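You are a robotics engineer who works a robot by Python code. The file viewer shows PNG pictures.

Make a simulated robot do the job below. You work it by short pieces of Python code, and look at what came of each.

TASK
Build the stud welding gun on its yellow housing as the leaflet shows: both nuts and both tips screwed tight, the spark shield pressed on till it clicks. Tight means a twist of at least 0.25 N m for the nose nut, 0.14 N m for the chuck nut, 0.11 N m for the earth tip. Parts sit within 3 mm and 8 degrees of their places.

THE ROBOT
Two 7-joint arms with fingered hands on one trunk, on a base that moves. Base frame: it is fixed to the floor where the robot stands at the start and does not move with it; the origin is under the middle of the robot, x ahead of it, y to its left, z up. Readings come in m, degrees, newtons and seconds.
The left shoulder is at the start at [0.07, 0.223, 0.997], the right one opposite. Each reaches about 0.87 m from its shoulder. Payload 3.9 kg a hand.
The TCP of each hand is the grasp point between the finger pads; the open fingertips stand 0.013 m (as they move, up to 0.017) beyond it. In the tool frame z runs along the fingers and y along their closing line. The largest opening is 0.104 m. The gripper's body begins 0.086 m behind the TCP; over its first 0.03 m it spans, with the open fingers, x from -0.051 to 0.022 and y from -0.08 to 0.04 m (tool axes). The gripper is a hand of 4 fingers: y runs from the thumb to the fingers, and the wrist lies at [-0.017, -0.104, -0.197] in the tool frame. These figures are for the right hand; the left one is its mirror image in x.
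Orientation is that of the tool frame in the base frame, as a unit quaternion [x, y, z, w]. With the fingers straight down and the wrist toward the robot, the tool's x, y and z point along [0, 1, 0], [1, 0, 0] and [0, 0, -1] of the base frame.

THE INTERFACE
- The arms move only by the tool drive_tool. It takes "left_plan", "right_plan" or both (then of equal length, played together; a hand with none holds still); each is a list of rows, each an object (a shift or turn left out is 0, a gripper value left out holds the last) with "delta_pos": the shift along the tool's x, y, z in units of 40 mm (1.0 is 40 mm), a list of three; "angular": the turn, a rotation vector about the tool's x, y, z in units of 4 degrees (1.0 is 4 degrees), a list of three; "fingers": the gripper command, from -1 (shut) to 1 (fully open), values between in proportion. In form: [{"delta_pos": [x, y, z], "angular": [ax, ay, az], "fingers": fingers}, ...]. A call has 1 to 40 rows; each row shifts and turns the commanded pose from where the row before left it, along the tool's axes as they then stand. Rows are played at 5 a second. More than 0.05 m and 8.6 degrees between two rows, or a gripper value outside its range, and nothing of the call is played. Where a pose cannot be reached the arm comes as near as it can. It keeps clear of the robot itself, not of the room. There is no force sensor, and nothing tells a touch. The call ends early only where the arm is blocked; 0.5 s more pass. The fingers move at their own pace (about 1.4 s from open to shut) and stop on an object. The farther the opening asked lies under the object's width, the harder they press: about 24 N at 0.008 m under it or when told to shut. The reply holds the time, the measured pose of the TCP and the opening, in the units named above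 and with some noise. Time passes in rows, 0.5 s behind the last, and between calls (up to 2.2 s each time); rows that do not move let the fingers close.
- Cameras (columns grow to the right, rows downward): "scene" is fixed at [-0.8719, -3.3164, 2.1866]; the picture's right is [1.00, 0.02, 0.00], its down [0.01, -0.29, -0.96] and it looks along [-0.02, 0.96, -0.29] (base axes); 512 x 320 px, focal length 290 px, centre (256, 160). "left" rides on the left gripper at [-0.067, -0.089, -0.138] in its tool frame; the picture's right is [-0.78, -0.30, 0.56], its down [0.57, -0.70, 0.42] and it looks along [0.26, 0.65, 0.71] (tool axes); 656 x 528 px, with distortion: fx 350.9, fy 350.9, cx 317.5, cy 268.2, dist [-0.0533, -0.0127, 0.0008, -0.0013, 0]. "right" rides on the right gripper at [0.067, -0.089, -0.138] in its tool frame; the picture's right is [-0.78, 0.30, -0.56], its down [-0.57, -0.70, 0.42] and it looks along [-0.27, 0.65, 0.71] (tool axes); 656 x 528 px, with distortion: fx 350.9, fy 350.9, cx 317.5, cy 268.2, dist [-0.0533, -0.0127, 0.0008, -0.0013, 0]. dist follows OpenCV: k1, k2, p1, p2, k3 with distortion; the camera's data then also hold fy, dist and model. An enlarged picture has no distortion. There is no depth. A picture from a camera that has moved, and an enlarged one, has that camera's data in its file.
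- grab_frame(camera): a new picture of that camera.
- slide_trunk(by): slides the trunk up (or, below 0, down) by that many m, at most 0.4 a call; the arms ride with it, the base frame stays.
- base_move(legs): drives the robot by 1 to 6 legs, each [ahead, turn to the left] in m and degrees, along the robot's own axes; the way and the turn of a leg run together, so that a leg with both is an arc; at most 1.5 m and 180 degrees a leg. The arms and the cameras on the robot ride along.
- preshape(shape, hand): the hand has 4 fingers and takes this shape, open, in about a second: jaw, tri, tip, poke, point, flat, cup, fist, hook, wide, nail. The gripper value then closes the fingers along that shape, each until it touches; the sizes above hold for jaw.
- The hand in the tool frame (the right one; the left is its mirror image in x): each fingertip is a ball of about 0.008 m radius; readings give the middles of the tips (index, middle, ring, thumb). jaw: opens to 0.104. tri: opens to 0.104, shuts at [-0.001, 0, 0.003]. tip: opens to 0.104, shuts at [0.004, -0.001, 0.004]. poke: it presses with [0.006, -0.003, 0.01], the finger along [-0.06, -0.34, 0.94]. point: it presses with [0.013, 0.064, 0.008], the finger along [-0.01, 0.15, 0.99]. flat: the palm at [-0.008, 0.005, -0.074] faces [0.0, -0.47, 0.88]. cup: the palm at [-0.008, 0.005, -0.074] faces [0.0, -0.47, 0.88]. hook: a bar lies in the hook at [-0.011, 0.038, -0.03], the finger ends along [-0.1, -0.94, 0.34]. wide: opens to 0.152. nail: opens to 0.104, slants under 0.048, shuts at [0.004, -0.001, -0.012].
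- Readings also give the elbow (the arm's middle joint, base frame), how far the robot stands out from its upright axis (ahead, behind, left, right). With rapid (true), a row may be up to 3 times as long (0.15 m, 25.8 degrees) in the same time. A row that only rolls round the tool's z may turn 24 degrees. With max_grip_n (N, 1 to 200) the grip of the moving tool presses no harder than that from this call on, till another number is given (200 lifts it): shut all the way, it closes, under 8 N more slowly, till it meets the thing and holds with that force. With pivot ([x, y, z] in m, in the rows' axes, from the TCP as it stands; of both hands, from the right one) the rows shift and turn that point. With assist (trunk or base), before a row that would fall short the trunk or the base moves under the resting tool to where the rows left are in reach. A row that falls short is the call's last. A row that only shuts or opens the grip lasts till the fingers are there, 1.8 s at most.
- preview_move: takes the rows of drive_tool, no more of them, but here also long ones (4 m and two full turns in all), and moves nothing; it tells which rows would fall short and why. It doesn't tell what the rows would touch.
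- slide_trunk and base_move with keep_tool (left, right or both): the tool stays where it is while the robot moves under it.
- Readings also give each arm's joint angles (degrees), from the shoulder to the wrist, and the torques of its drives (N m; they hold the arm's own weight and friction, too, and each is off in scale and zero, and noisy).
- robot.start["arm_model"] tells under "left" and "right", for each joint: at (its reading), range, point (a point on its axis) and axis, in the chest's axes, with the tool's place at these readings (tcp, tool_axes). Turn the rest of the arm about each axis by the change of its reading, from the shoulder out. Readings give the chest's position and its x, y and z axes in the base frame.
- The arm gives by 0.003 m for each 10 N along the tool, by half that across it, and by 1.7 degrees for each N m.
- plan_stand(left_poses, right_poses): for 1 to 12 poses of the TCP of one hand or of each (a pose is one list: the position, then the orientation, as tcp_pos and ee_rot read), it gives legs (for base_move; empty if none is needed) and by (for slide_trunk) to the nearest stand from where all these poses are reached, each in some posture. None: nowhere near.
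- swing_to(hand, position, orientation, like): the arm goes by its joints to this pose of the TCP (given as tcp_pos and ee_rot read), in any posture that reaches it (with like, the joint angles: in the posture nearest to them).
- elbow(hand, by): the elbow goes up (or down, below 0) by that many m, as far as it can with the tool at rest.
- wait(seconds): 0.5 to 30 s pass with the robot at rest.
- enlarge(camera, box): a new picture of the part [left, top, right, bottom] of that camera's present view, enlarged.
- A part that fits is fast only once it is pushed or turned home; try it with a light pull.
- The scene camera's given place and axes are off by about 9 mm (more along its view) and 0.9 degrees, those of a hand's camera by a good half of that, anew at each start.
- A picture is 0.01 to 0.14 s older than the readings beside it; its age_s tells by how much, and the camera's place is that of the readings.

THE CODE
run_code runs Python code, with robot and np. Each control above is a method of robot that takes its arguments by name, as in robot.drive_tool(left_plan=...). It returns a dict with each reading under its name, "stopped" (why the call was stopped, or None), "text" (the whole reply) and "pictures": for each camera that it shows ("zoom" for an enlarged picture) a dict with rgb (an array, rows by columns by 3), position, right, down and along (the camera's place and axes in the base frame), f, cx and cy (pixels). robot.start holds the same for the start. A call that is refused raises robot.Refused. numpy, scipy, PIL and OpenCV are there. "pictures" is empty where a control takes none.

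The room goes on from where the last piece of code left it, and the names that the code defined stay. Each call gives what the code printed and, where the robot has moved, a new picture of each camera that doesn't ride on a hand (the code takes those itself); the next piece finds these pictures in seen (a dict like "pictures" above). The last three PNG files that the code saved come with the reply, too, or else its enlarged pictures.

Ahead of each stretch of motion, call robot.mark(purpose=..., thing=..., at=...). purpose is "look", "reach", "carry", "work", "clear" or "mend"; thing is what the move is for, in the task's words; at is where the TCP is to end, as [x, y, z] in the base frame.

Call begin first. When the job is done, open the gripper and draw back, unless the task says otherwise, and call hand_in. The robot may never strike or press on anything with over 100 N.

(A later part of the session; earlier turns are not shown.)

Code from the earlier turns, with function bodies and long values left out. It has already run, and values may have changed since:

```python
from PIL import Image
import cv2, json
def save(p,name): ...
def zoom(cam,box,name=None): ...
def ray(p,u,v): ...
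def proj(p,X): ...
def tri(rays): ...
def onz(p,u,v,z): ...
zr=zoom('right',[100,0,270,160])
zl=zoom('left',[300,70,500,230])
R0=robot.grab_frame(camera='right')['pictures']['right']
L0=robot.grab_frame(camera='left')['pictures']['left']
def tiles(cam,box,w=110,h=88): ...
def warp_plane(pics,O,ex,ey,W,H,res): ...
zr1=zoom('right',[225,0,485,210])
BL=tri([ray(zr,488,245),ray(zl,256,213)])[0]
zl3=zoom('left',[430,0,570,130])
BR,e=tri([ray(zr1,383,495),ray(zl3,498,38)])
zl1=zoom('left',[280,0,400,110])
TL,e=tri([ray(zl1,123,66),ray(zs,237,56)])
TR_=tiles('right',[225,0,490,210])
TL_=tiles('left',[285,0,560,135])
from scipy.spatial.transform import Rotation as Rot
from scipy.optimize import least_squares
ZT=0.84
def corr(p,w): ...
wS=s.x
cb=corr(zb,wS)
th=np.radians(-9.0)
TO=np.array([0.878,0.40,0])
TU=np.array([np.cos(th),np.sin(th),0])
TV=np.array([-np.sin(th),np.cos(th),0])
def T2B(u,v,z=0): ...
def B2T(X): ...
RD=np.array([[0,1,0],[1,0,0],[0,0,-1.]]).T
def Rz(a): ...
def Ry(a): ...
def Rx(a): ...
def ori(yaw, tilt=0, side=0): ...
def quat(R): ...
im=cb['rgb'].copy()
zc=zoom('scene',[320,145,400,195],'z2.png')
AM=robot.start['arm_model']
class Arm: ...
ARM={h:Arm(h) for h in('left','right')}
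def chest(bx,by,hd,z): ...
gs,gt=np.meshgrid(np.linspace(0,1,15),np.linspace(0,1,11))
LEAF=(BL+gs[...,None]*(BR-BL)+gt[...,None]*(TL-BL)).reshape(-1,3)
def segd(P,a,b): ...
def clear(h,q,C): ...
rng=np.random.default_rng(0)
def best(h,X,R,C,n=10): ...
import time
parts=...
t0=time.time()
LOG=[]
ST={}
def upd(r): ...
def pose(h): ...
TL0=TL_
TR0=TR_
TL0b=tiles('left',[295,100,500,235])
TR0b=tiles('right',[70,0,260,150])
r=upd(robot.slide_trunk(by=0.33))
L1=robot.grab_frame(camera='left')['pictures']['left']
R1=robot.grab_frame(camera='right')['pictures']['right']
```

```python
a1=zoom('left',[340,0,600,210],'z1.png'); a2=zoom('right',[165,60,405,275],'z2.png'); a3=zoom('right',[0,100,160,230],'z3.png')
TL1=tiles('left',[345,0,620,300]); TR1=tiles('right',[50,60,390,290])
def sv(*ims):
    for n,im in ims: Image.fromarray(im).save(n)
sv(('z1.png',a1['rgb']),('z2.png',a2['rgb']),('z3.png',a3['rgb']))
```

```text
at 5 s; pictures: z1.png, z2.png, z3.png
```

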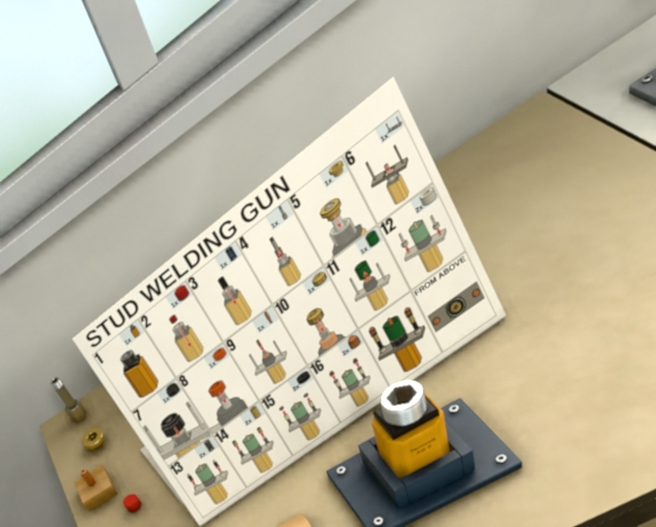

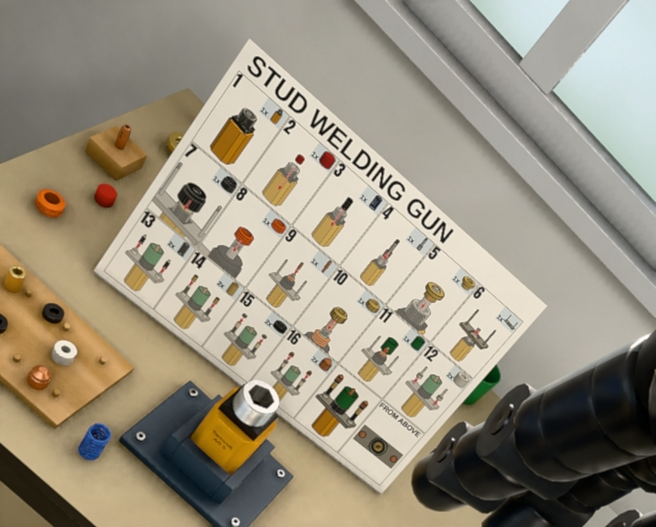

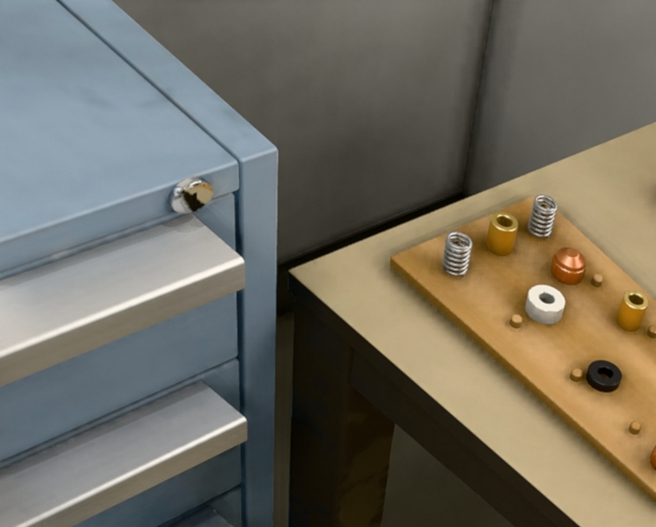

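```python
def T(name,*obs):
    X,e=tri([ray(p,u,v) for p,u,v in obs]); print(name,X.round(4),'T',B2T(X).round(3),np.round(e,4)); return X
TL=T('TL',(a1,73,338),(a2,248,39),(zl1,123,66))
TR=T('TR',(a1,393,78),(a2,546,305),(zr1,617,236))
BL=T('BL',(a1,199,524),(a2,95,270),(zr,488,245),(zl,256,213))
BR=T('BR',(a1,505,317),(a2,380,491),(zr1,383,495),(zl3,498,38))
T('housing',(a1,402,397),(a2,258,397),(zr1,281,311),(zl3,262,127))
T('pistontop',(a1,57,381),(zl1,168,312))
T('bush',(a1,93,437),(zl1,266,459))
T('backcorner',(a1,40,427),(zl1,157,467),(a2,189,89))
T('frontcorner',(a3,290,270),(R0,75,34),(L1,408,301),(L0,355,238))
T('cabcorner',(a3,277,150),(L1,393,288),(L0,315,215))
T('handle',(a3,245,259),(L1,419,302),(L0,347,234))
T('rightfront',(R1,318,390),(R0,359,323)) 
for uv in [(549,90),(656,150),(436,160)]: print(B2T(onz(a1,*uv,ZT)).round(3))
print(B2T(onz(R1,318,390,ZT)),B2T(onz(R1,200,285,ZT)),B2T(onz(R1,420,468,ZT)),B2T(onz(R1,470,520,ZT)))
def onu(p,u,v,U):
    o,d=ray(p,u,v); return o+d*(U-(o-TO)@TU)/(d@TU)
for U in (0.6,0.63,0.66): print('sill',U,B2T(onu(a1,0,272,U)).round(3),B2T(onu(a1,355,0,U)).round(3),B2T(onu(a2,355,3,U)).round(3),B2T(onu(a2,656,318,U)).round(3))
for uv in [(215,429),(206,418),(68,305),(70,279),(250,392)]: print(uv,B2T(onz(R1,*uv,0)).round(3),B2T(onz(R1,*uv,0.27)).round(3))
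```

```text
TL [1.2265 0.2061 1.1158] T [ 0.375 -0.137  1.116] [0.0039 0.0074 0.0039]
TR [ 1.2231 -0.2194  1.1104] T [ 0.438 -0.558  1.11 ] [0.004  0.0052 0.0023]
BL [1.0845 0.209  0.8495] T [ 0.234 -0.156  0.85 ] [0.0042 0.0069 0.002  0.0047]
BR [ 1.0661 -0.2115  0.8546] T [ 0.281 -0.575  0.855] [0.0032 0.0065 0.003  0.0052]
housing [ 0.9526 -0.0141  0.9857] T [ 0.138 -0.397  0.986] [0.0038 0.0072 0.0028 0.0059]
pistontop [1.4097 0.2424 0.9518] T [ 0.55  -0.072  0.952] [0.001 0.001]
bush [1.3443 0.2475 0.8717] T [ 0.484 -0.078  0.872] [0.0003 0.0003]
backcorner [1.4813 0.3028 0.8445] T [ 0.611 -0.002  0.845] [0.0026 0.0058 0.0082]
frontcorner [0.8619 0.3936 0.8566] T [-0.015 -0.009  0.857] [0.0043 0.0047 0.0088 0.0117]
cabcorner [0.8521 0.3998 0.971 ] T [-0.026 -0.004  0.971] [0.0076 0.0026 0.005 ]
handle [0.7956 0.3706 0.9478] T [-0.077 -0.042  0.948] [0.0044 0.0031 0.0039]
rightfront [ 0.7462 -0.3312  0.8236] T [-0.016 -0.743  0.824] [0.0615 0.0615]
[ 0.618 -0.817  0.84 ]
[ 0.41  -0.813  0.84 ]
[ 0.628 -0.674  0.84 ]
[-0.01754995 -0.80263573  0.84      ] [-0.01058379 -0.40812423  0.84      ] [ 5.74903069e-04 -1.19256444e+00  8.40000000e-01] [-0.02729348 -1.43269935  0.84      ]
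sill 0.6 [ 0.6   -0.088  1.127] [ 0.6   -0.595  1.126] [ 0.6   -0.147  1.11 ] [ 0.6   -0.689  1.113]
sill 0.63 [ 0.63  -0.085  1.111] [ 0.63  -0.606  1.11 ] [ 0.63  -0.138  1.095] [ 0.63  -0.696  1.099]
sill 0.66 [ 0.66  -0.082  1.095] [ 0.66  -0.618  1.094] [ 0.66  -0.129  1.081] [ 0.66  -0.703  1.085]
(215, 429) [-0.023 -0.839  0.   ] [-0.092 -0.774  0.27 ]
(206, 418) [-0.01  -0.779  0.   ] [-0.082 -0.723  0.27 ]
(68, 305) [-0.007 -0.044  0.   ] [-0.08  -0.112  0.27 ]
(70, 279) [0.076 0.035 0.   ] [-0.01  -0.046  0.27 ]
(250, 392) [ 0.201 -0.88   0.   ] [ 0.094 -0.808  0.27 ]
at 5 s; pictures: none, as the robot has not moved
```

```python
def outline(a,b,r,z,n=8):
    pts=[]
    for k,(sx,sy) in enumerate([(1,1),(-1,1),(-1,-1),(1,-1)]):
        for t in np.linspace(k*90,k*90+90,n):
            pts.append([sx*(a-r)+r*np.cos(np.radians(t)),sy*(b-r)+r*np.sin(np.radians(t)),z])
    return np.array(pts)
b1=zoom('right',[0,440,110,528]); b2=zoom('left',[546,440,656,528]); b3=corr(zoom('scene',[295,215,355,260]),wS)
ims=[]
for p in (b1,b2):
    im=p['rgb'].copy()
    for z,c in ((0.18,(255,0,0)),(0.24,(0,255,0))):
        cv2.polylines(im,[proj(p,outline(.238,.23,.1,z)).astype(np.int32)],True,c,1)
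    ims.append(im)
sv(('z1.png',np.hstack([i[:520] for i in ims])))
im=cv2.resize(b3['rgb'],None,fx=2,fy=2,interpolation=cv2.INTER_CUBIC)
for z,c in ((0.16,(255,0,0)),):
    cv2.polylines(im,[(proj(b3,outline(.238,.23,.1,z))*2).astype(np.int32)],True,c,1)
sv(('z2.png',im))
```

```text
at 5 s; pictures: z1.png, z2.png
```

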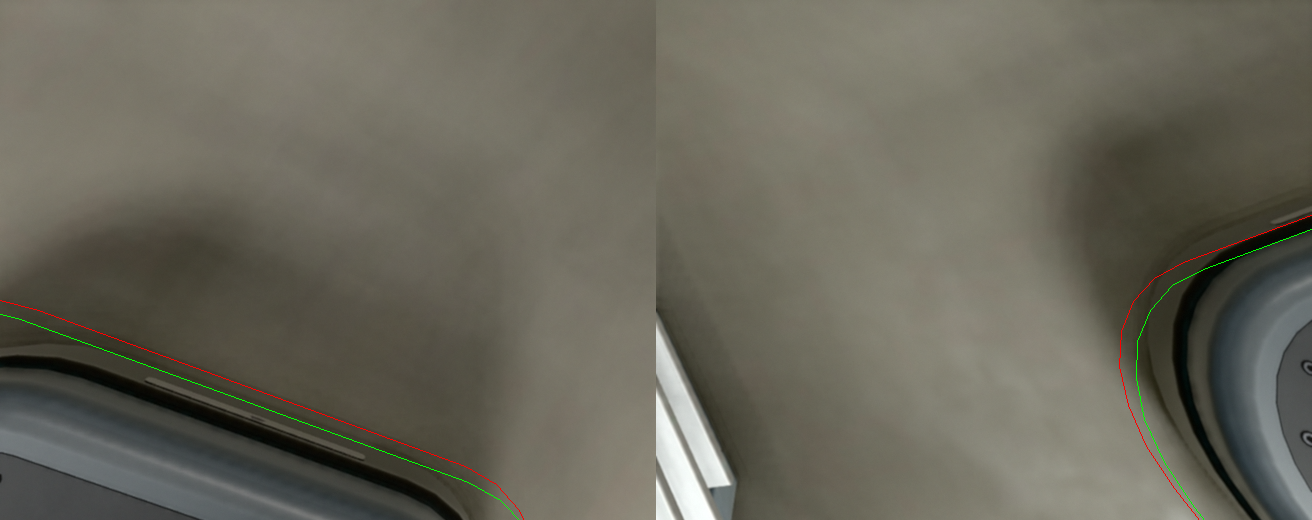

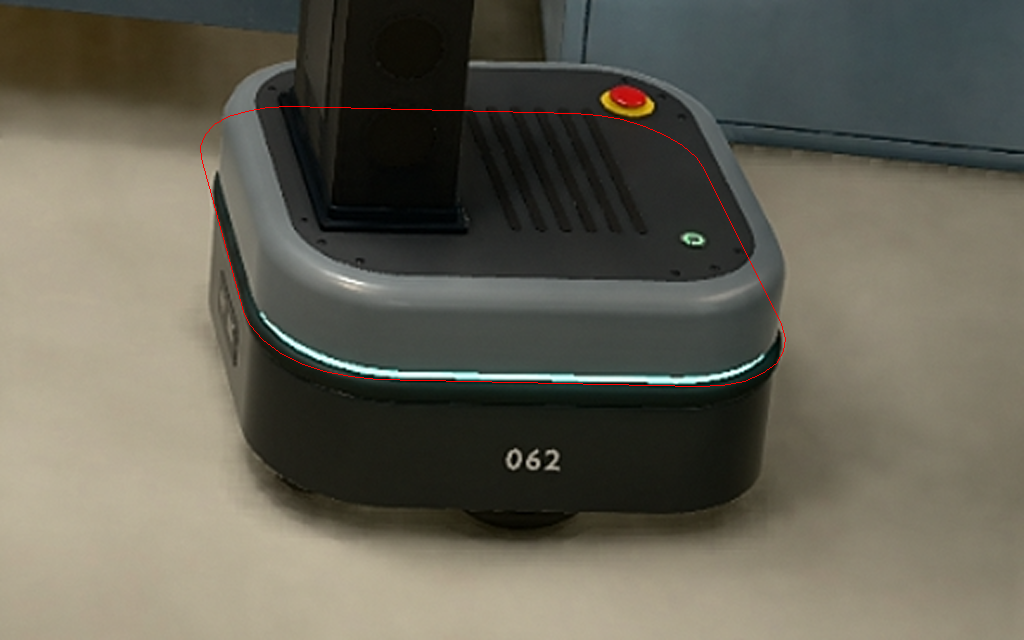

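```python
def arc(s,d,a,n=1):
    x,y,h=s; out=[]
    for t in np.linspace(0,1,n+1)[1:]:
        A=np.radians(a*t); H=np.radians(h)
        c=d*t*(np.sinc(A/2/np.pi))
        out.append(np.array([x+c*np.cos(H+A/2),y+c*np.sin(H+A/2),h+a*t]))
    return out
def basegap(s):
    o=outline(.238,.23,.1,0)@Rz(s[2]).T+np.array([s[0],s[1],0]); t=np.array([B2T(p) for p in o])
    return -0.012-t[:,0].max(), -0.008-t[:,1].max()
def plan_arcs(s,goal,x0,w=0.0005):
    def f(x):
        c=s
        for i in range(0,len(x),2): c=arc(c,x[i],x[i+1])[-1]
        return np.r_[(c[:2]-goal[:2])*100,(c[2]-goal[2]),w*(x-x0)*np.tile([100,1],len(x)//2)]
    x=least_squares(f,np.array(x0,float)).x; legs=x.reshape(-1,2); c=s; g=[]
    for d,a in legs:
        P=arc(c,d,a,20); g.append(np.min([basegap(p) for p in P],0).round(3)); c=P[-1]
    print(legs.round(3),g,c); return legs
gA=np.r_[T2B(-0.318,-0.325)[:2],-9-22]
s0=np.array(ST['robot x, y, heading'])
legs=plan_arcs(s0,gA,[0.3,35,0.3,-66])
robot.mark(purpose='reach',thing='red buffer (step 2)',at=[1.188,0.26,0.86])
r=upd(robot.base_move(legs=[legs[0].round(3).tolist()])); print(arc(s0,*legs[0]),r['robot x, y, heading'],r['time'])
L2=robot.grab_frame(camera='left')['pictures']['left']; R2=robot.grab_frame(camera='right')['pictures']['right']
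save(L2,'l.png'); save(R2,'r.png')
```

```text
[[  0.312  41.584]
 [  0.241 -72.584]] [array([0.236, 0.083]), array([0.03 , 0.045])] [  0.51307393   0.12874738 -30.99999707]
[array([ 0.28889843,  0.10798208, 41.584374  ])] [0.2876, 0.115, 42.1] 7.5
at 7 s; pictures: scene, l.png, r.png
```

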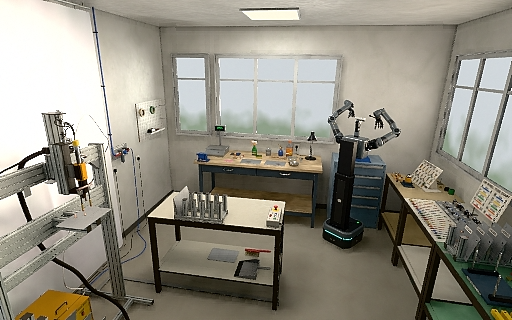

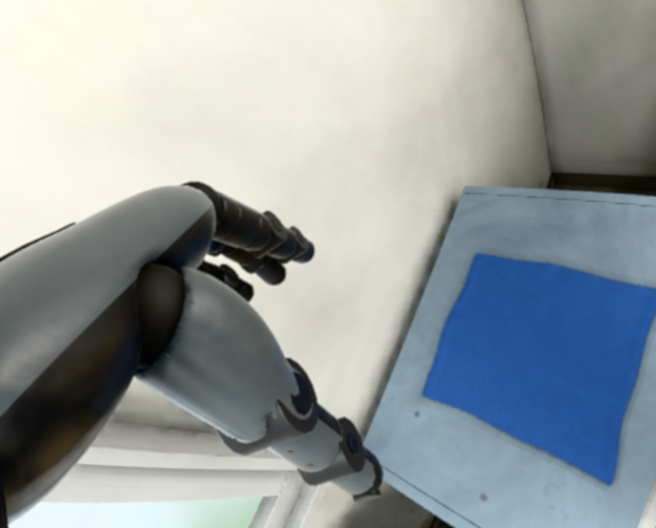

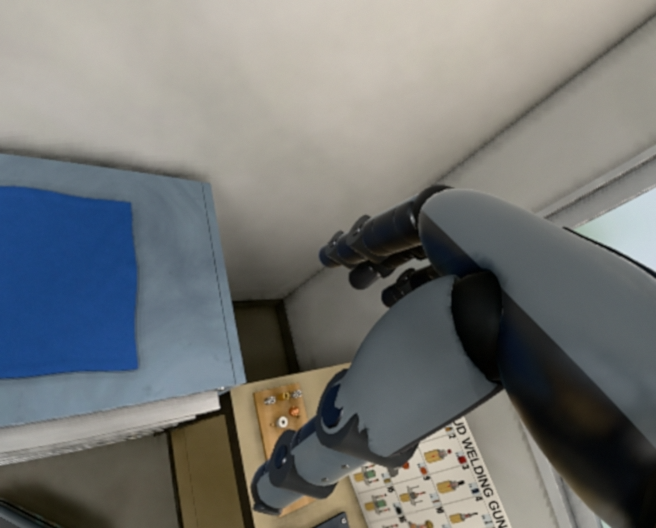

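```python
TR2=tiles('right',[200,360,380,528])
s0=np.array(ST['robot x, y, heading'])
P=arc(s0,0.243,-73.5,20); print(np.min([basegap(p) for p in P],0),P[-1],B2T(np.r_[P[-1][:2],0]))
r=upd(robot.base_move(legs=[[0.243,-73.5]])); print(r['text'])
L3=robot.grab_frame(camera='left')['pictures']['left']; R3=robot.grab_frame(camera='right')['pictures']['right']
save(L3,'l.png'); save(R3,'r.png')
```

```text
[0.029983   0.03705695] [  0.51329003   0.13613529 -31.4       ] [-0.31894225 -0.3176693   0.        ]
time: 11.6
left_tcp_pos: [1.1213, 0.1932, 1.557]
left_ee_rot: [0.869, 0.495, 0.0, 0.001]
left_opening: 0.1038
left_shape: jaw
left_fingertips: [[-0.0116, 0.0594, 0.0024], [0.0108, 0.0596, 0.0036], [0.0347, 0.0603, 0.0005], [-0.0007, -0.0603, 0.001]]
left_joint angles: [-0.7, 137.4, 36.5, 80.8, 127.3, -85.5, 18.8]
left_joint torques: [7.57, 8.76, 4.58, -5.68, -1.06, 0.66, 0.1]
left_elbow: [0.8099, 0.434, 1.5498]
right_tcp_pos: [0.8991, -0.1433, 1.47]
right_ee_rot: [0.868, 0.496, -0.001, 0.001]
right_opening: 0.1036
right_shape: jaw
right_fingertips: [[0.0123, 0.0586, 0.003], [-0.0107, 0.0599, 0.004], [-0.0348, 0.0604, -0.0006], [-0.0003, -0.0598, 0.0015]]
right_joint angles: [106.4, 55.5, -44.7, 91.7, -97.8, 111.0, -123.3]
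right_joint torques: [14.09, 4.67, 8.61, -1.26, 0.01, -0.8, -0.08]
right_elbow: [0.612, -0.3264, 1.4824]
trunk travel left (down, up): [-0.778, 0.162]
robot x, y, heading: [0.5177, 0.131, -30.5]
stands out: [0.563, 0.237, 0.483, 0.423]
chest position: [0.5204, 0.1326, 1.3253]
chest axes: [[0.8604, -0.5096, -0.0005], [0.5096, 0.8604, 0.0001], [0.0004, -0.0003, 1.0]]
at 12 s; pictures: scene, l.png, r.png
```

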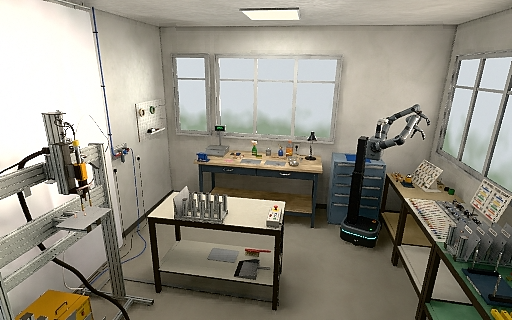

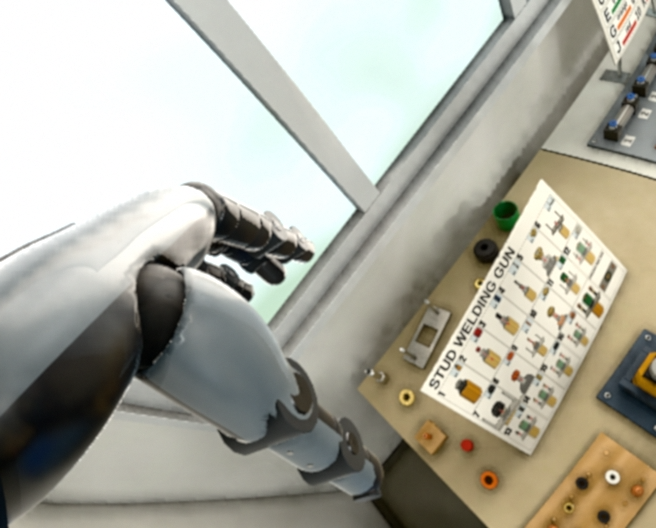

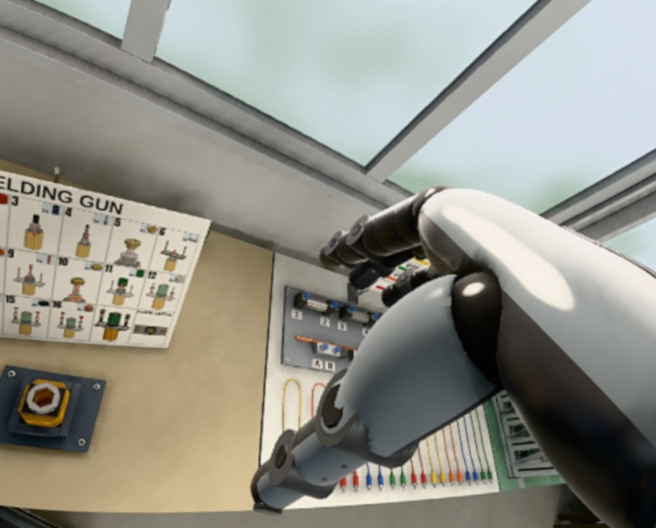

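```python
TL3=tiles('left',[350,175,656,528]); TR3=tiles('right',[0,160,230,460])
d1=zoom('left',[355,290,490,470],'z1.png'); d2=zoom('left',[440,190,560,300],'z2.png'); d3=zoom('right',[0,360,110,455],'z3.png')
print(d1['rgb'].shape)
```

```text
(527, 656, 3)
at 12 s; pictures: z1.png, z2.png, z3.png
```

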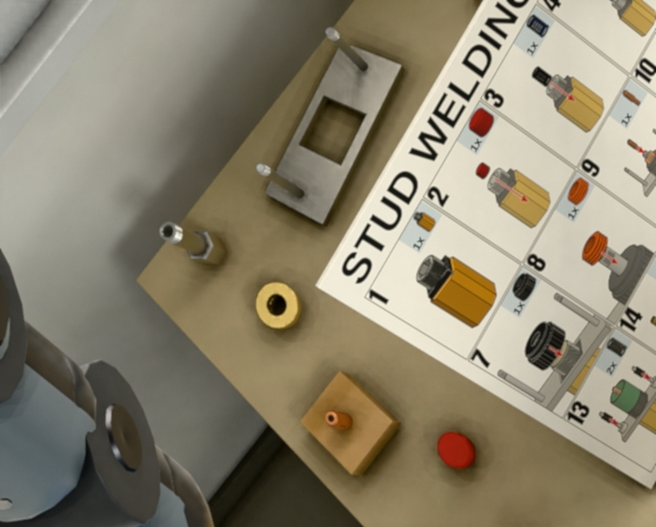

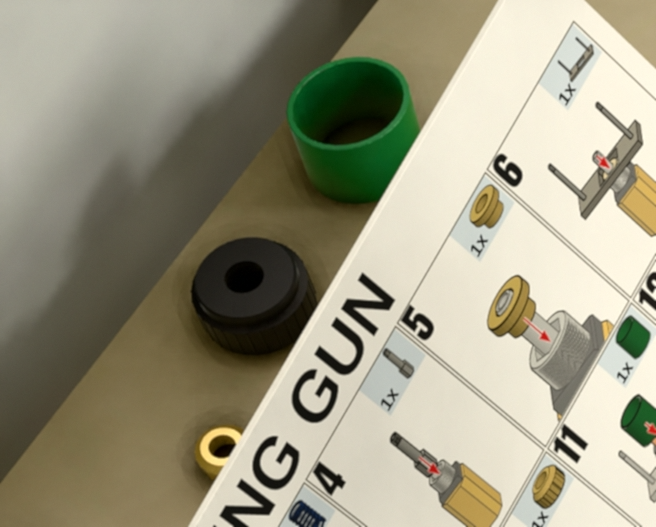

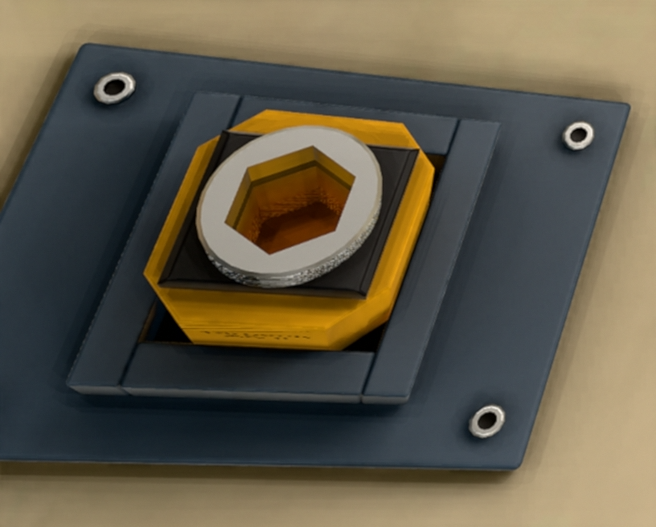

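```python
CAL={'left':np.zeros(6),'right':np.zeros(6)}
def camR(p):
    U,_,V=np.linalg.svd(np.stack([p['right'],p['down'],p['along']],1)); return U@V
def fix(p,cam,d=None,cal=None):
    c=CAL[cam] if cal is None else cal
    R=camR(p); t=np.array(p['position'])+R@c[:3]; R=R@Rot.from_rotvec(c[3:]).as_matrix()
    if d is not None: t=t+d[:3]; R=Rot.from_rotvec(d[3:]).as_matrix()@R
    q=dict(p); q['position']=t; q['right'],q['down'],q['along']=R.T; return q
VIEWS={'L0':('left',TL0+TL0b),'R0':('right',TR0+TR0b),'L1':('left',TL1),'R1':('right',TR1),'R2':('right',TR2),'L3':('left',TL3),'R3':('right',TR3)}
exL=(BR-BL)/np.linalg.norm(BR-BL); upL=(TL+TR-BL-BR)/2; upL-=exL*(upL@exL); upL/=np.linalg.norm(upL)
PL=dict(O=BL+upL*0.31-exL*0.01,ex=exL,ey=-upL); RES=0.0003; WL,HL=1500,1070
def warp_plane(pics,O,ex,ey,W,H,res):
    gx,gy=np.meshgrid(np.arange(W)*res,np.arange(H)*res)
    P=(O+gx[...,None]*ex+gy[...,None]*ey).reshape(-1,3)
    acc=np.zeros((H,W,3),np.float32);wt=np.zeros((H,W),np.float32)
    for p in pics:
        uv=proj(p,P).reshape(H,W,2).astype(np.float32)
        im=cv2.remap(p['rgb'],uv[...,0],uv[...,1],cv2.INTER_LINEAR)
        h,w=p['rgb'].shape[:2]
        m=np.minimum(np.minimum(uv[...,0],w-1-uv[...,0]),np.minimum(uv[...,1],h-1-uv[...,1])).clip(0,300)**3
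        m*=(((P-p['position'])@p['along'])>0).reshape(H,W)
        acc+=im*m[...,None];wt+=m
    return (acc/np.maximum(wt,1e-9)[...,None]).astype(np.uint8)
sift=cv2.SIFT_create(4000); OBS={}
def normc(p,X):
    c=(np.atleast_2d(X)-p['position'])@camR(p); return c[:,:2]/c[:,2:]
REF=cv2.cvtColor(warp_plane(TL1,PL['O'],PL['ex'],PL['ey'],WL,HL,RES),cv2.COLOR_RGB2GRAY); PL0=dict(PL)
kR,dR=sift.detectAndCompute(REF,None)
gp=cv2.goodFeaturesToTrack(REF,500,0.03,25).reshape(-1,2); gp=gp[(gp[:,0]>60)&(gp[:,0]<WL-70)&(gp[:,1]>70)&(gp[:,1]<HL-70)]
def match_leaf(name,show=False):
    cam,pics=VIEWS[name]; ps=[fix(p,cam) for p in pics]
    g=cv2.cvtColor(warp_plane(ps,PL['O'],PL['ex'],PL['ey'],WL,HL,RES),cv2.COLOR_RGB2GRAY)
    k,d=sift.detectAndCompute(g,None); m=[a for a,b in cv2.BFMatcher().knnMatch(dR,d,2) if a.distance<0.8*b.distance]
    A=np.float32([kR[a.queryIdx].pt for a in m]);B=np.float32([k[a.trainIdx].pt for a in m]); ok=np.linalg.norm(A-B,axis=1)<130
    Hm,inl=cv2.findHomography(A[ok],B[ok],cv2.RANSAC,2.5)
    g2=cv2.warpPerspective(g,Hm,(WL,HL),flags=cv2.WARP_INVERSE_MAP|cv2.INTER_LINEAR); ids=[];pts=[]
    for i,(x,y) in enumerate(gp.astype(int)):
        t=REF[y-20:y+21,x-20:x+21]; s=g2[y-25:y+26,x-25:x+26]
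        if (s==0).mean()>0.02: continue
        c=cv2.matchTemplate(s,t,cv2.TM_CCOEFF_NORMED); j,k_=np.unravel_index(c.argmax(),c.shape)
        if c.max()<0.88 or j in(0,10) or k_ in(0,10): continue
        dx=0.5*(c[j,k_-1]-c[j,k_+1])/(c[j,k_-1]-2*c[j,k_]+c[j,k_+1]); dy=0.5*(c[j-1,k_]-c[j+1,k_])/(c[j-1,k_]-2*c[j,k_]+c[j+1,k_])
        ids.append(i); pts.append([x+k_-5+dx,y+j-5+dy])
    pts=cv2.perspectiveTransform(np.float32([pts]),Hm)[0]
    X=PL['O']+pts[:,:1]*RES*PL['ex']+pts[:,1:]*RES*PL['ey']
    OBS[name]=(np.array(ids),normc(ps[0],X)); print(name,inl.sum(),len(ids))
for n in VIEWS: 
    try: match_leaf(n)
    except Exception as e: print(n,e)
```

```text
L0 583 219
R0 757 361
L1 2436 414
R1 1225 409
R2 120 53
L3 1349 411
R3 613 266
at 12 s; pictures: none, as the robot has not moved
```

```python
from scipy.sparse import lil_matrix
def ba_leaf(sp=0.0005,sr=0.001):
    names=list(OBS); n=len(names)
    G=gp.astype(int).astype(float); Gn=(G-[750,535])/750
    def pts(x):
        O=x[12:15]; R=Rot.from_rotvec(x[15:18]).as_matrix(); h=x[18:23]
        w=1+h[3]*Gn[:,0]+h[4]*Gn[:,1]
        a=((1+h[0])*Gn[:,0]+h[2]*Gn[:,1])/w*750*RES; b=(1+h[1])*Gn[:,1]/w*750*RES
        return PL0['O']+750*RES*PL0['ex']+535*RES*PL0['ey']+O+a[:,None]*(R@PL0['ex'])+b[:,None]*(R@PL0['ey'])
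    def f(x,rep=False):
        P=pts(x); out=[]
        for i,nm in enumerate(names):
            cam,pics=VIEWS[nm]; d=x[23+6*i:29+6*i]
            q=fix(pics[0],cam,d,x[:6] if cam=='left' else x[6:12]); ids,o=OBS[nm]
            e=(normc(q,P[ids])-o); out.append(e.ravel()/0.0004/np.sqrt(max(len(ids)/60,1)))
            out.append(np.r_[d[:3]/sp,d[3:]/sr])
            if rep: print(nm,(np.sqrt((e**2).mean())*351).round(3),(d[:3]*1000).round(2),np.degrees(d[3:]).round(3))
        out.append(x[:12]/np.tile([.004]*3+[.008]*3,2))
        return np.concatenate(out)
    s=least_squares(f,np.zeros(23+6*n),loss='soft_l1',x_scale=0.001); x=s.x; f(x,True)
    C=np.linalg.inv(s.jac.T@s.jac); sd=np.sqrt(np.diag(C))
    for k,c in((0,'left'),(6,'right')):
        CAL[c]=x[k:k+6].copy(); print(c,(x[k:k+3]*1000).round(2),np.degrees(x[k+3:k+6]).round(3),'sd',(sd[k:k+3]*1000).round(2),np.degrees(sd[k+3:k+6]).round(3))
    return pts(x)
LP=ba_leaf()
```

```text
L0 0.035 [-0.07  0.21 -0.05] [0.    0.001 0.084]
R0 0.042 [ 0.03  0.14 -0.32] [0.037 0.082 0.029]
L1 0.018 [0.24 0.   0.1 ] [ 0.026 -0.035 -0.008]
R1 0.047 [ 0.18 -0.4  -0.04] [-0.018 -0.023 -0.065]
R2 0.023 [-0.17  0.02 -0.01] [-0.007  0.032 -0.027]
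L3 0.033 [-0.2  -0.11 -0.06] [-0.002  0.047 -0.066]
R3 0.046 [-0.    0.06  0.43] [-0.08  -0.045  0.063]
left [-1.15 -0.98  2.14] [ 0.067 -0.01   0.475] sd [2.49 1.93 2.83] [0.089 0.1   0.084]
right [ 1.88 -5.49  3.81] [ 0.318 -0.119  0.239] sd [2.22 1.92 2.74] [0.086 0.09  0.079]
at 12 s; pictures: none, as the robot has not moved
```

```python
fl=lambda p:fix(p,'left'); fr=lambda p:fix(p,'right')
TL=T('TL',(fl(a1),73,338),(fr(a2),248,39),(fl(zl1),123,66),(fl(d1),317,287))
TR=T('TR',(fl(a1),393,78),(fr(a2),546,305),(fr(zr1),617,236))
BL=T('BL',(fl(a1),199,524),(fr(a2),95,270),(fr(zr),488,245),(fl(zl),256,213))
BR=T('BR',(fl(a1),505,317),(fr(a2),380,491),(fr(zr1),383,495),(fl(zl3),498,38))
HT=T('housing',(fl(a1),402,397),(fr(a2),258,397),(fr(zr1),281,311),(fl(zl3),262,127),(fr(d3),289,200))
T('pistontop',(fl(a1),57,381),(fl(zl1),168,312),(fl(d1),169,233))
T('bush',(fl(a1),93,437),(fl(zl1),266,459),(fl(d1),277,305))
T('backcorner',(fl(a1),40,427),(fl(zl1),157,467),(fl(d1),138,281))
T('red',(fr(zr),497,137),(fl(zl),143,187),(fl(d1),457,451))
T('chuck',(fr(zr),528,37),(fl(zl),59,142),(fl(d1),331,419))
T('frontcorner',(fr(a3),290,270),(fr(R0),75,34),(fl(L1),408,301))
def ortho(views,u0,u1,v0,v1,z,res,name=None):
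    W=int((v1-v0)/res);H=int((u1-u0)/res)
    im=warp_plane(views,T2B(u1,v1,z),-TV,-TU,W,H,res)
    if name: sv((name,im))
    return im
im=ortho([fl(p) for p in TL3],0.0,0.66,-0.66,0.04,0.842,0.0005,'z1.png')
```

```text
TL [1.2316 0.206  1.1161] T [ 0.38  -0.136  1.116] [0.0016 0.0026 0.0015 0.0015]
TR [ 1.2106 -0.211   1.1191] T [ 0.424 -0.551  1.119] [0.0005 0.0015 0.0014]
BL [1.0802 0.2105 0.8594] T [ 0.229 -0.156  0.859] [0.0009 0.0013 0.0007 0.0014]
BR [ 1.0577 -0.2027  0.8648] T [ 0.272 -0.567  0.865] [0.001  0.0026 0.0023 0.0018]
housing [ 0.9532 -0.0111  0.9893] T [ 0.139 -0.394  0.989] [0.0009 0.0028 0.001  0.0018 0.0017]
pistontop [1.4239 0.2404 0.9434] T [ 0.564 -0.072  0.943] [0.003  0.0017 0.003 ]
bush [1.3483 0.2465 0.8684] T [ 0.488 -0.078  0.868] [0.0009 0.0015 0.002 ]
backcorner [1.48   0.3026 0.8493] T [ 0.61  -0.002  0.849] [0.0017 0.0015 0.0012]
red [1.1855 0.261  0.869 ] T [ 0.325 -0.089  0.869] [0.0018 0.003  0.0015]
chuck [1.2581 0.2904 0.9064] T [ 0.393 -0.049  0.906] [0.0015 0.0029 0.0014]
frontcorner [0.8725 0.4042 0.8536] T [-0.006  0.003  0.854] [0.0021 0.0014 0.0013]
at 12 s; pictures: z1.png
```

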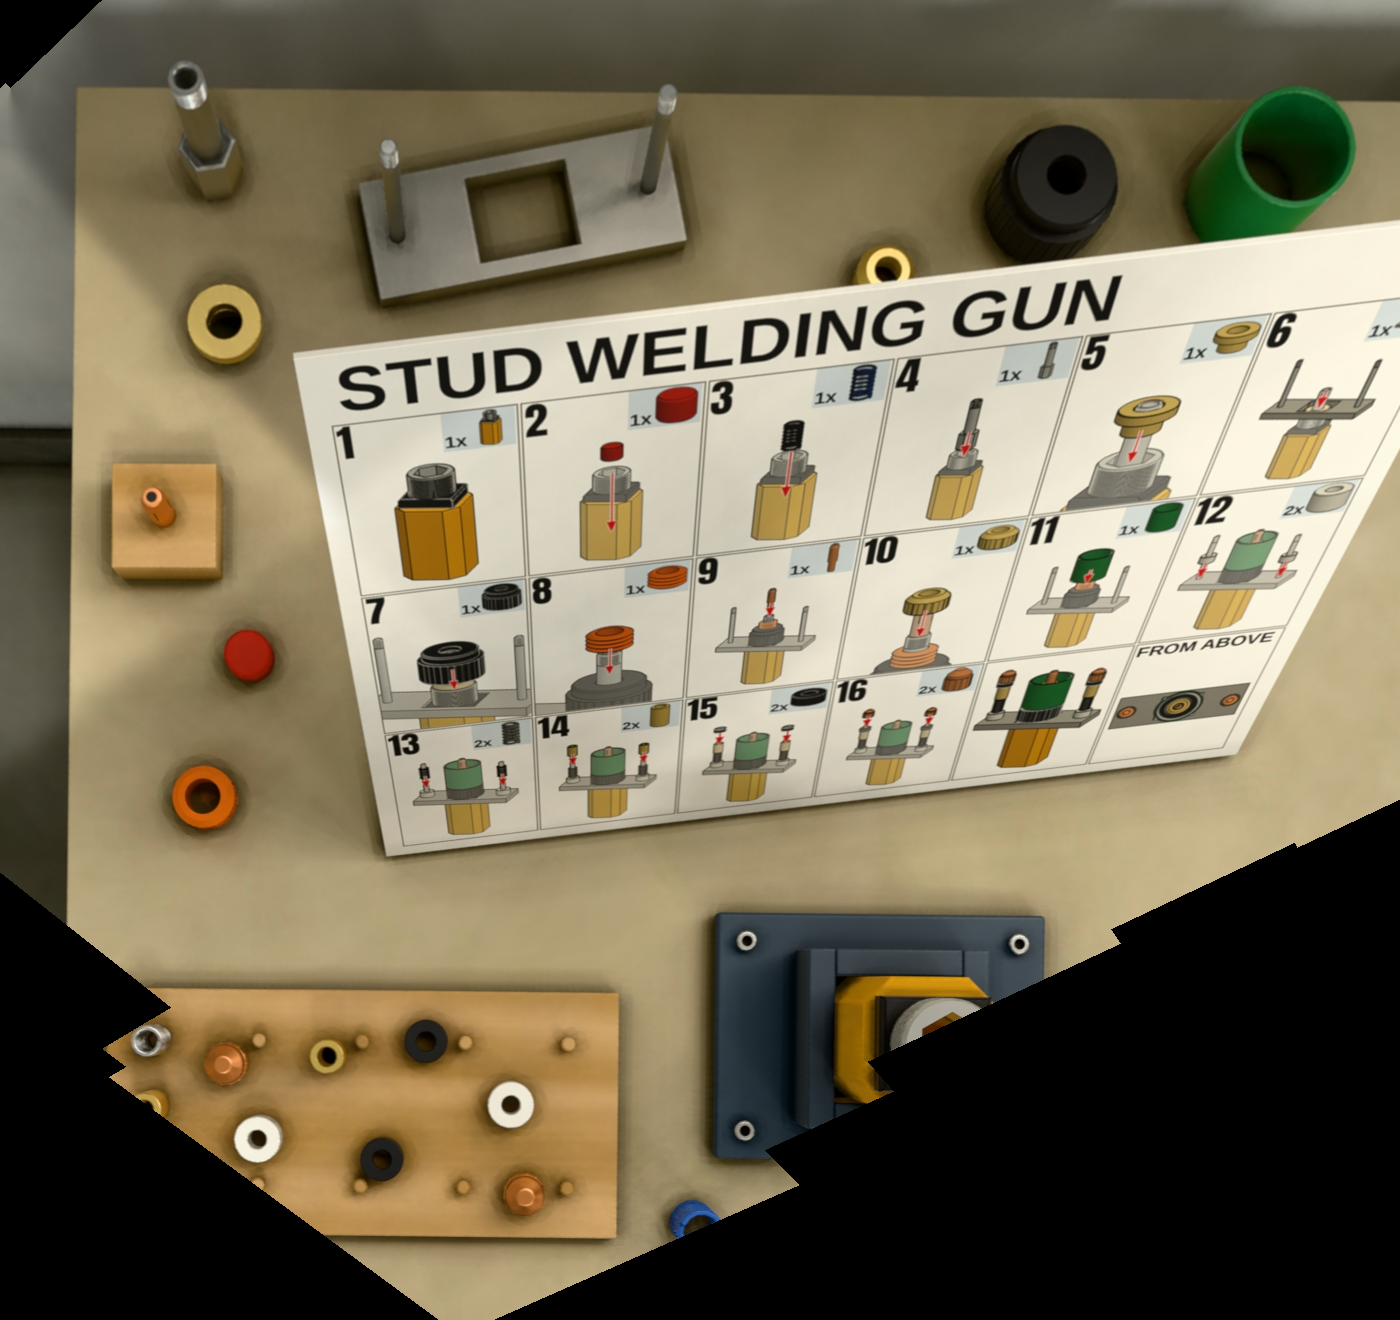

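```python
from scipy.spatial.transform import Slerp
from scipy.interpolate import PchipInterpolator
from scipy.ndimage import map_coordinates, gaussian_filter
ZT=0.85
def oT(yaw,tilt=0,side=0): return ori(yaw-9,tilt,side)
CMD={}
def sync(h):
    p=robot.grab_frame(camera=h)['pictures'][h]
    CMD[h]=[np.array(ST[h+'_tcp_pos']),camR(p)@MOUNT[h].T]
MOUNT={}; MOUNTP={}
for h,ps in(('left',[(L0,0),(L1,1)]),('right',[(R0,0),(R1,1)])):
    Ms=[]
    for p,i in ps: Ms.append(Rot.from_quat(LOG[i][h+'_ee_rot']).as_matrix().T@camR(p))
    MOUNT[h]=Rot.from_matrix(Ms).mean().as_matrix()
    MOUNTP[h]=np.mean([Rot.from_quat(LOG[i][h+'_ee_rot']).as_matrix().T@(p['position']-np.array(LOG[i][h+'_tcp_pos'])) for p,i in ps],0)
    print(h,MOUNT[h].T.round(4),MOUNTP[h].round(4))
GR={'left':1.0,'right':1.0}
def path(h,wps,v=0.045,w=7.5,ve=0.25,vs=0.3,n=None,start=None):
    """wps: list of (pos,R[,grip]); smooth path; returns list of (p,R,g)"""
    p0,R0_=CMD[h] if start is None else start
    P=[np.array(p0)];Rs=[R0_];G=[GR[h]]
    for x in wps:
        P.append(P[-1] if x[0] is None else np.array(x[0],float)); Rs.append(Rs[-1] if len(x)<2 or x[1] is None else x[1]); G.append(G[-1] if len(x)<3 or x[2] is None else x[2])
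    P=np.array(P); ang=[np.degrees(np.linalg.norm(Rot.from_matrix(Rs[i].T@Rs[i+1]).as_rotvec())) for i in range(len(P)-1)]
    c=np.r_[0,np.cumsum(np.maximum(np.maximum(np.linalg.norm(np.diff(P,axis=0),axis=1)/v,np.array(ang)/w),1e-3))]
    f=PchipInterpolator(c,P) if len(P)>2 else (lambda t:P[0]+np.asarray(t)[:,None]/c[-1]*(P[1]-P[0]))
    sl=Slerp(c,Rot.from_matrix(Rs)); t=np.linspace(0,c[-1],600); Pp=f(t); Rr=sl(t)
    ds=np.maximum(np.maximum(np.linalg.norm(np.diff(Pp,axis=0),axis=1)/v,np.degrees((Rr[:-1].inv()*Rr[1:]).magnitude())/w),1e-9); s=np.r_[0,np.cumsum(ds)]
    def prof(N): k=np.arange(N); return np.minimum(np.minimum(1,vs+0.35*k),ve+0.3*(N-1-k))
    N=1
    while prof(N).sum()<s[-1]: N+=1
    if n: N=max(N,n)
    sp=np.cumsum(prof(N)); tt=np.clip(np.interp(sp/sp[-1]*s[-1],s,t),0,c[-1])
    return list(zip(f(tt),sl(tt).as_matrix(),np.interp(tt,c,G)))
def rows_of(h,pp,start=None):
    p,R=CMD[h] if start is None else start; out=[]
    for q,S,g in pp:
        row={'delta_pos':(R.T@(q-p)/0.04).round(5).tolist(),'angular':(np.degrees(Rot.from_matrix(R.T@S).as_rotvec())/4).round(5).tolist(),'fingers':float(round(g,4))}
        out.append(row); p,R=q,S
    return out
def play(left=None,right=None,preview=False,**kw):
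    pl={h:list(p) for h,p in(('left',left),('right',right)) if p}
    N=max(len(p) for p in pl.values())
    for h in pl: pl[h]+= [pl[h][-1]]*(N-len(pl[h]))
    if preview:
        r=robot.preview_move(**{h+'_plan':rows_of(h,p)[:40] for h,p in pl.items()}); print(N,r['text']); return r
    for i in range(0,N,40):
        r=upd(robot.drive_tool(**{h+'_plan':rows_of(h,p[i:i+40]) for h,p in pl.items()},**kw))
        for h,p in pl.items():
            e=p[i:i+40][-1]; CMD[h]=[np.array(e[0]),e[1]]; GR[h]=e[2]
        if r.get('stopped'): break
    for h in pl:
        p,R=pose(h); print(h,'t',ST['time'],'T',B2T(p).round(4),'err mm',((p-CMD[h][0])*1000).round(1),'deg',np.degrees(Rot.from_matrix(R@CMD[h][1].T).as_rotvec()).round(2),'open',ST[h+'_opening'],'q',ST[h+'_joint angles'],'elb',B2T(ST[h+'_elbow']).round(2))
    return r
sync('left'); sync('right')
def upright(pics,X,size,px=700):
    o=np.array(pics[0]['position']); a=np.array(X)-o; D=np.linalg.norm(a); a/=D
    r=np.cross(a,[0,0,1.]); r/=np.linalg.norm(r); d=np.cross(a,r); res=size/px
    im=warp_plane(pics,np.array(X)-r*res*(px-1)/2-d*res*(px-1)/2,r,d,px,px,res)
    return dict(rgb=im,position=o,right=r,down=d,along=a,f=D/res,cx=(px-1)/2,cy=(px-1)/2)
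FULL={}
def full(cam):
    p=robot.grab_frame(camera=cam)['pictures'][cam]; FULL[cam]=p; return p
def look(cam,X,size,px=700):
    P=fix(full(cam),cam); X=np.array(X,float); a=X-P['position']; a/=np.linalg.norm(a)
    r=np.cross(a,[0,0,1.]); r/=np.linalg.norm(r); d=np.cross(a,r)
    uv=proj(P,[X+r*i*size/2+d*j*size/2 for i in(-1,1) for j in(-1,1)]); lo=np.maximum(uv.min(0)-4,0); hi=np.minimum(uv.max(0)+4,[656,528])
    w,h=hi-lo; k=1 if max(w/656,h/528)<0.27 else 2; ps=[]
    for i in range(k):
        for j in range(k):
            W=max(w/k*(1.15 if k>1 else 1),h/k*(1.15 if k>1 else 1)*656/528,100); W=min(W,656); H=W*528/656
            c=lo+np.array([(i+.5)*w/k,(j+.5)*h/k]); x0=np.clip(c[0]-W/2,0,656-W); y0=np.clip(c[1]-H/2,0,528-H)
            ps.append(zoom(cam,[x0,y0,x0+W,y0+H]))
    V=upright([fix(p,cam) for p in ps],X,size,px); V['raw']=ps; V['cam']=cam; V['tool']=(np.array(ST[cam+'_tcp_pos']),camR(FULL[cam])@MOUNT[cam].T); V['time']=ST['time']
    return V
RED=T2B(0.325,-0.089,0.869)
Cn=(np.array(ST['chest position'])+[0,0,-0.15],np.array(ST['chest axes']).T)
print(B2T(Cn[0]+Cn[1]@[.07,.223,0]),B2T(Cn[0]+Cn[1]@[.07,-.223,0]))
def toC(p,R,C): return C[1].T@(p-C[0]),C[1].T@R
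def sim(h,pp,C=None,q=None):
    C=C or (np.array(ST['chest position']),np.array(ST['chest axes']).T); q=np.array(ST[h+'_joint angles']) if q is None else q; out=[]
    for p,R,g in pp:
        q,ok=ARM[h].ik(*toC(p,R,C),q); out.append((ok,q,clear(h,q,C)))
    el=C[0]+C[1]@ARM[h].fk(q)[2][3]
    print(h,'ok',all(o[0] for o in out),'q',q.round(),'minclear',round(min(o[2] for o in out),3),'elbow',B2T(el).round(2)); return q
gs,gt=np.meshgrid(np.linspace(0,1,30),np.linspace(0,1,25)); LEAF=(BL+gs[...,None]*(BR-BL)+gt[...,None]*(TL-BL)).reshape(-1,3)
dz=np.array([0,0,-0.15])
q=sim('left',path('left',[(T2B(0.26,-0.06,1.15),oT(-25)),(RED,)],start=[CMD['left'][0]+dz,CMD['left'][1]]),Cn)
q=sim('left',path('left',[(T2B(0.2,-0.15,1.05),oT(-25)),(HT+[0,0,.02],)],start=[RED,oT(-25)]),Cn,q)
OBSR=(T2B(0.19,-0.66,0.99),oT(54,10))
q=sim('right',path('right',[OBSR],start=[CMD['right'][0]+dz,CMD['right'][1]]),Cn)
```

```text
left [[-0.7758 -0.2971  0.5567]
 [ 0.5731 -0.7008  0.4247]
 [ 0.2639  0.6485  0.714 ]] [-0.0687 -0.0889 -0.1375]
right [[-0.7765  0.2967 -0.5559]
 [-0.5718 -0.7025  0.4237]
 [-0.2649  0.6469  0.7151]] [ 0.0678 -0.0889 -0.1376]
[-0.16407321 -0.1385756   1.1752873 ] [-0.32852669 -0.55314422  1.1752427 ]
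left ok True q [ -8.  49.  10. 114.  48. -69.   7.] minclear -0.071 elbow [-0.09  0.07  0.99]
left ok False q [-63. 139.  68. 141.  62. -60.  95.] minclear -0.069 elbow [ 0.04 -0.01  1.32]
right ok False q [ 125.   53. -142.   87. -161.  -43.  -93.] minclear 0.153 elbow [-0.15 -0.73  1.37]
at 12 s; pictures: none, as the robot has not moved
```

```python
for h,ps in(('left',[(L0,0),(L1,1),(L2,2),(L3,3)]),('right',[(R0,0),(R1,1),(R2,2),(R3,3)])):
    for p,i in ps:
        R=Rot.from_quat(LOG[i][h+'_ee_rot']).as_matrix(); print(h,(R.T@(p['position']-np.array(LOG[i][h+'_tcp_pos']))*1000).round(1),np.degrees(Rot.from_matrix(R.T@camR(p)@MOUNT[h].T).as_rotvec()).round(2))
pl=path('left',[(T2B(0.27,-0.065,1.15),oT(-25)),(RED,)]); pr=path('right',[(T2B(0.12,-0.62,1.2),oT(25,5)),OBSR])
play(pl,pr,preview=True)
pl2=pl+path('left',[(T2B(0.27,-0.11,0.98),),(T2B(0.15,-0.33,1.06),),(HT+[0,0,.01],)],start=[RED,oT(-25)])
play(pl2,preview=True)
```

```text
left [ -69.1  -88.6 -138.2] [-0.02  0.02  0.05]
left [ -68.3  -89.1 -136.8] [ 0.02 -0.02 -0.05]
left [ -66.4  -89.1 -136.8] [ 0.05 -0.01 -0.19]
left [ -67.7  -88.6 -138.4] [ 0.07  0.14 -0.13]
right [  67.8  -88.4 -137.4] [-0.04 -0.02  0.04]
right [  67.8  -89.4 -137.7] [ 0.04  0.02 -0.04]
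right [  67.5  -87.2 -137.1] [ 0.01 -0.05  0.02]
right [  67.6  -89.  -136.6] [0.06 0.15 0.18]
19 right hand would fall short: row 8, 9, 10, 11, 12, 13, 14 (row 8: joint 7 at its end (1 is at the shoulder); short by 0.044 m and 9.0 degrees; another posture of the arm reaches the last pose; with assist the robot looks for a place from which the rows are in reach)
left fingertips at the last pose, as now bent (base frame): [[1.226, 0.219, 0.866], [1.239, 0.237, 0.865], [1.253, 0.257, 0.869], [1.134, 0.295, 0.868]]
right fingertips at the last pose, as now bent (base frame): [[0.995, -0.231, 0.997], [1.012, -0.246, 0.997], [1.028, -0.264, 1.0], [0.92, -0.322, 0.979]]
33 every row is in reach
left fingertips at the last pose, as now bent (base frame): [[0.993, -0.053, 0.997], [1.007, -0.034, 0.996], [1.02, -0.015, 1.0], [0.901, 0.024, 0.999]]
at 12 s; pictures: scene
```

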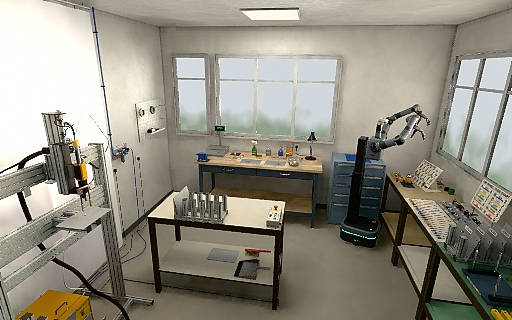

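```python
def curC(dz=0): return (np.array(ST['chest position'])+[0,0,dz],np.array(ST['chest axes']).T)
def postures(h,X,R,C=None,n=60,top=12):
    C=C or curC(); a=ARM[h]; p,Rl=toC(np.array(X),R,C); out=[]
    for i in range(n):
        q,ok=a.ik(p,Rl,rng.uniform(a.rng[:,0]*.9,a.rng[:,1]*.9))
        if ok:
            m=np.minimum(q-a.rng[:,0],a.rng[:,1]-q).min(); out.append((m,q,B2T(C[0]+C[1]@a.fk(q)[2][3]),clear(h,q,C)))
    out.sort(key=lambda t:-t[0])
    for o in out[:top]: print(round(o[0]),o[1].round(),'elb',o[2].round(2),'clr',round(o[3],3))
    return out
o=postures('right',*OBSR,top=25)
print(ST['right_joint angles'])
o2=postures('left',HT+[0,0,.02],oT(-25),top=10)
```

```text
70 [ 55.  59. -74.  74. -45.  45.  99.] elb [-0.21 -0.82  1.26] clr 0.153
69 [ 52.  58. -70.  74. -49.  46. 101.] elb [-0.21 -0.82  1.25] clr 0.153
54 [ 66.  62. -93.  77. -27.  38.  90.] elb [-0.19 -0.82  1.3 ] clr 0.153
51 [ 35.  43. -33.  70. -82.  64. 110.] elb [-0.22 -0.78  1.17] clr 0.153
51 [ 51.  60. -59.  93. 110. -46. -51.] elb [-0.21 -0.82  1.26] clr 0.153
50 [ 40.  53. -44.  94.  98. -55. -48.] elb [-0.23 -0.81  1.21] clr 0.153
50 [ 45.  57. -51.  94. 104. -50. -49.] elb [-0.22 -0.81  1.23] clr 0.153
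50 [ 34.  43. -31.  70. -83.  65. 110.] elb [-0.22 -0.77  1.16] clr 0.153
50 [ 34.  43. -31.  70. -83.  65. 110.] elb [-0.22 -0.77  1.16] clr 0.153
49 [ 31.  42. -28.  93.  85. -66. -47.] elb [-0.23 -0.77  1.15] clr 0.153
47 [  71.   62. -100.   79.  -20.   36.   86.] elb [-0.19 -0.82  1.32] clr 0.153
40 [ 30.  32. -15.  70. -99.  75. 110.] elb [-0.21 -0.74  1.13] clr 0.153
40 [ 30.  32. -15.  70. -99.  75. 110.] elb [-0.21 -0.74  1.13] clr 0.153
27 [  84.   60. -120.   84.    4.   32.   70.] elb [-0.17 -0.81  1.36] clr 0.153
21 [  28.    7.   17.   73. -132.   94.  101.] elb [-0.18 -0.64  1.09] clr 0.127
20 [ 27.   7.   4.  90.  51. -95. -59.] elb [-0.19 -0.63  1.08] clr 0.122
20 [ 27.   6.   4.  90.  50. -95. -59.] elb [-0.18 -0.63  1.08] clr 0.122
14 [  31.   -4.   32.   75. -149.  101.   93.] elb [-0.16 -0.6   1.09] clr 0.129
12 [  31.   -6.   17.   88.   36. -103.  -68.] elb [-0.15 -0.58  1.09] clr 0.13
12 [  31.   -8.   18.   88.   34. -103.  -69.] elb [-0.15 -0.57  1.09] clr 0.131
11 [  32.   -7.   35.   76. -153.  102.   91.] elb [-0.15 -0.59  1.09] clr 0.132
10 [  95.   55. -137.   88.   29.   32.   54.] elb [-0.14 -0.79  1.4 ] clr 0.153
7 [ 105.   44. -140.   76. -149.  -39. -111.] elb [-0.1  -0.74  1.43] clr 0.153
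7 [ 105.   43. -140.   76. -149.  -39. -111.] elb [-0.1  -0.74  1.43] clr 0.153
5 [ 104.  -11.  142.   72.  -61.  -86. -124.] elb [-0.02 -0.53  1.35] clr 0.153
[106.4, 55.5, -44.7, 91.7, -97.8, 111.0, -123.3]
18 [ 118.   48. -129.  126. -134.   47.  -60.] elb [ 0.1  -0.16  1.49] clr 0.153
17 [ 105.   59. -117.  127. -135.   55.  -73.] elb [ 0.12 -0.1   1.45] clr 0.153
17 [ 103.   60. -114.  127. -135.   56.  -75.] elb [ 0.12 -0.09  1.44] clr 0.153
17 [ 101.   61. -113.  127. -135.   57.  -77.] elb [ 0.12 -0.08  1.43] clr 0.153
16 [  87.   66.  -99.  128. -137.   62.  -85.] elb [ 0.12 -0.05  1.39] clr 0.153
16 [  83.   66.  -95.  128. -137.   64.  -87.] elb [ 0.12 -0.04  1.38] clr 0.153
16 [  81.   67.  -93.  128. -137.   64.  -89.] elb [ 0.12 -0.04  1.37] clr 0.153
16 [-10.  -7. -32. 128. -23. -86.  15.] elb [-0.21 -0.17  1.04] clr 0.08
16 [  66.   68.  -78.  128. -139.   69.  -97.] elb [ 0.11 -0.02  1.32] clr 0.153
16 [  65.   68.  -76.  128. -140.   70.  -97.] elb [ 0.11 -0.01  1.32] clr 0.153
at 12 s; pictures: none, as the robot has not moved
```

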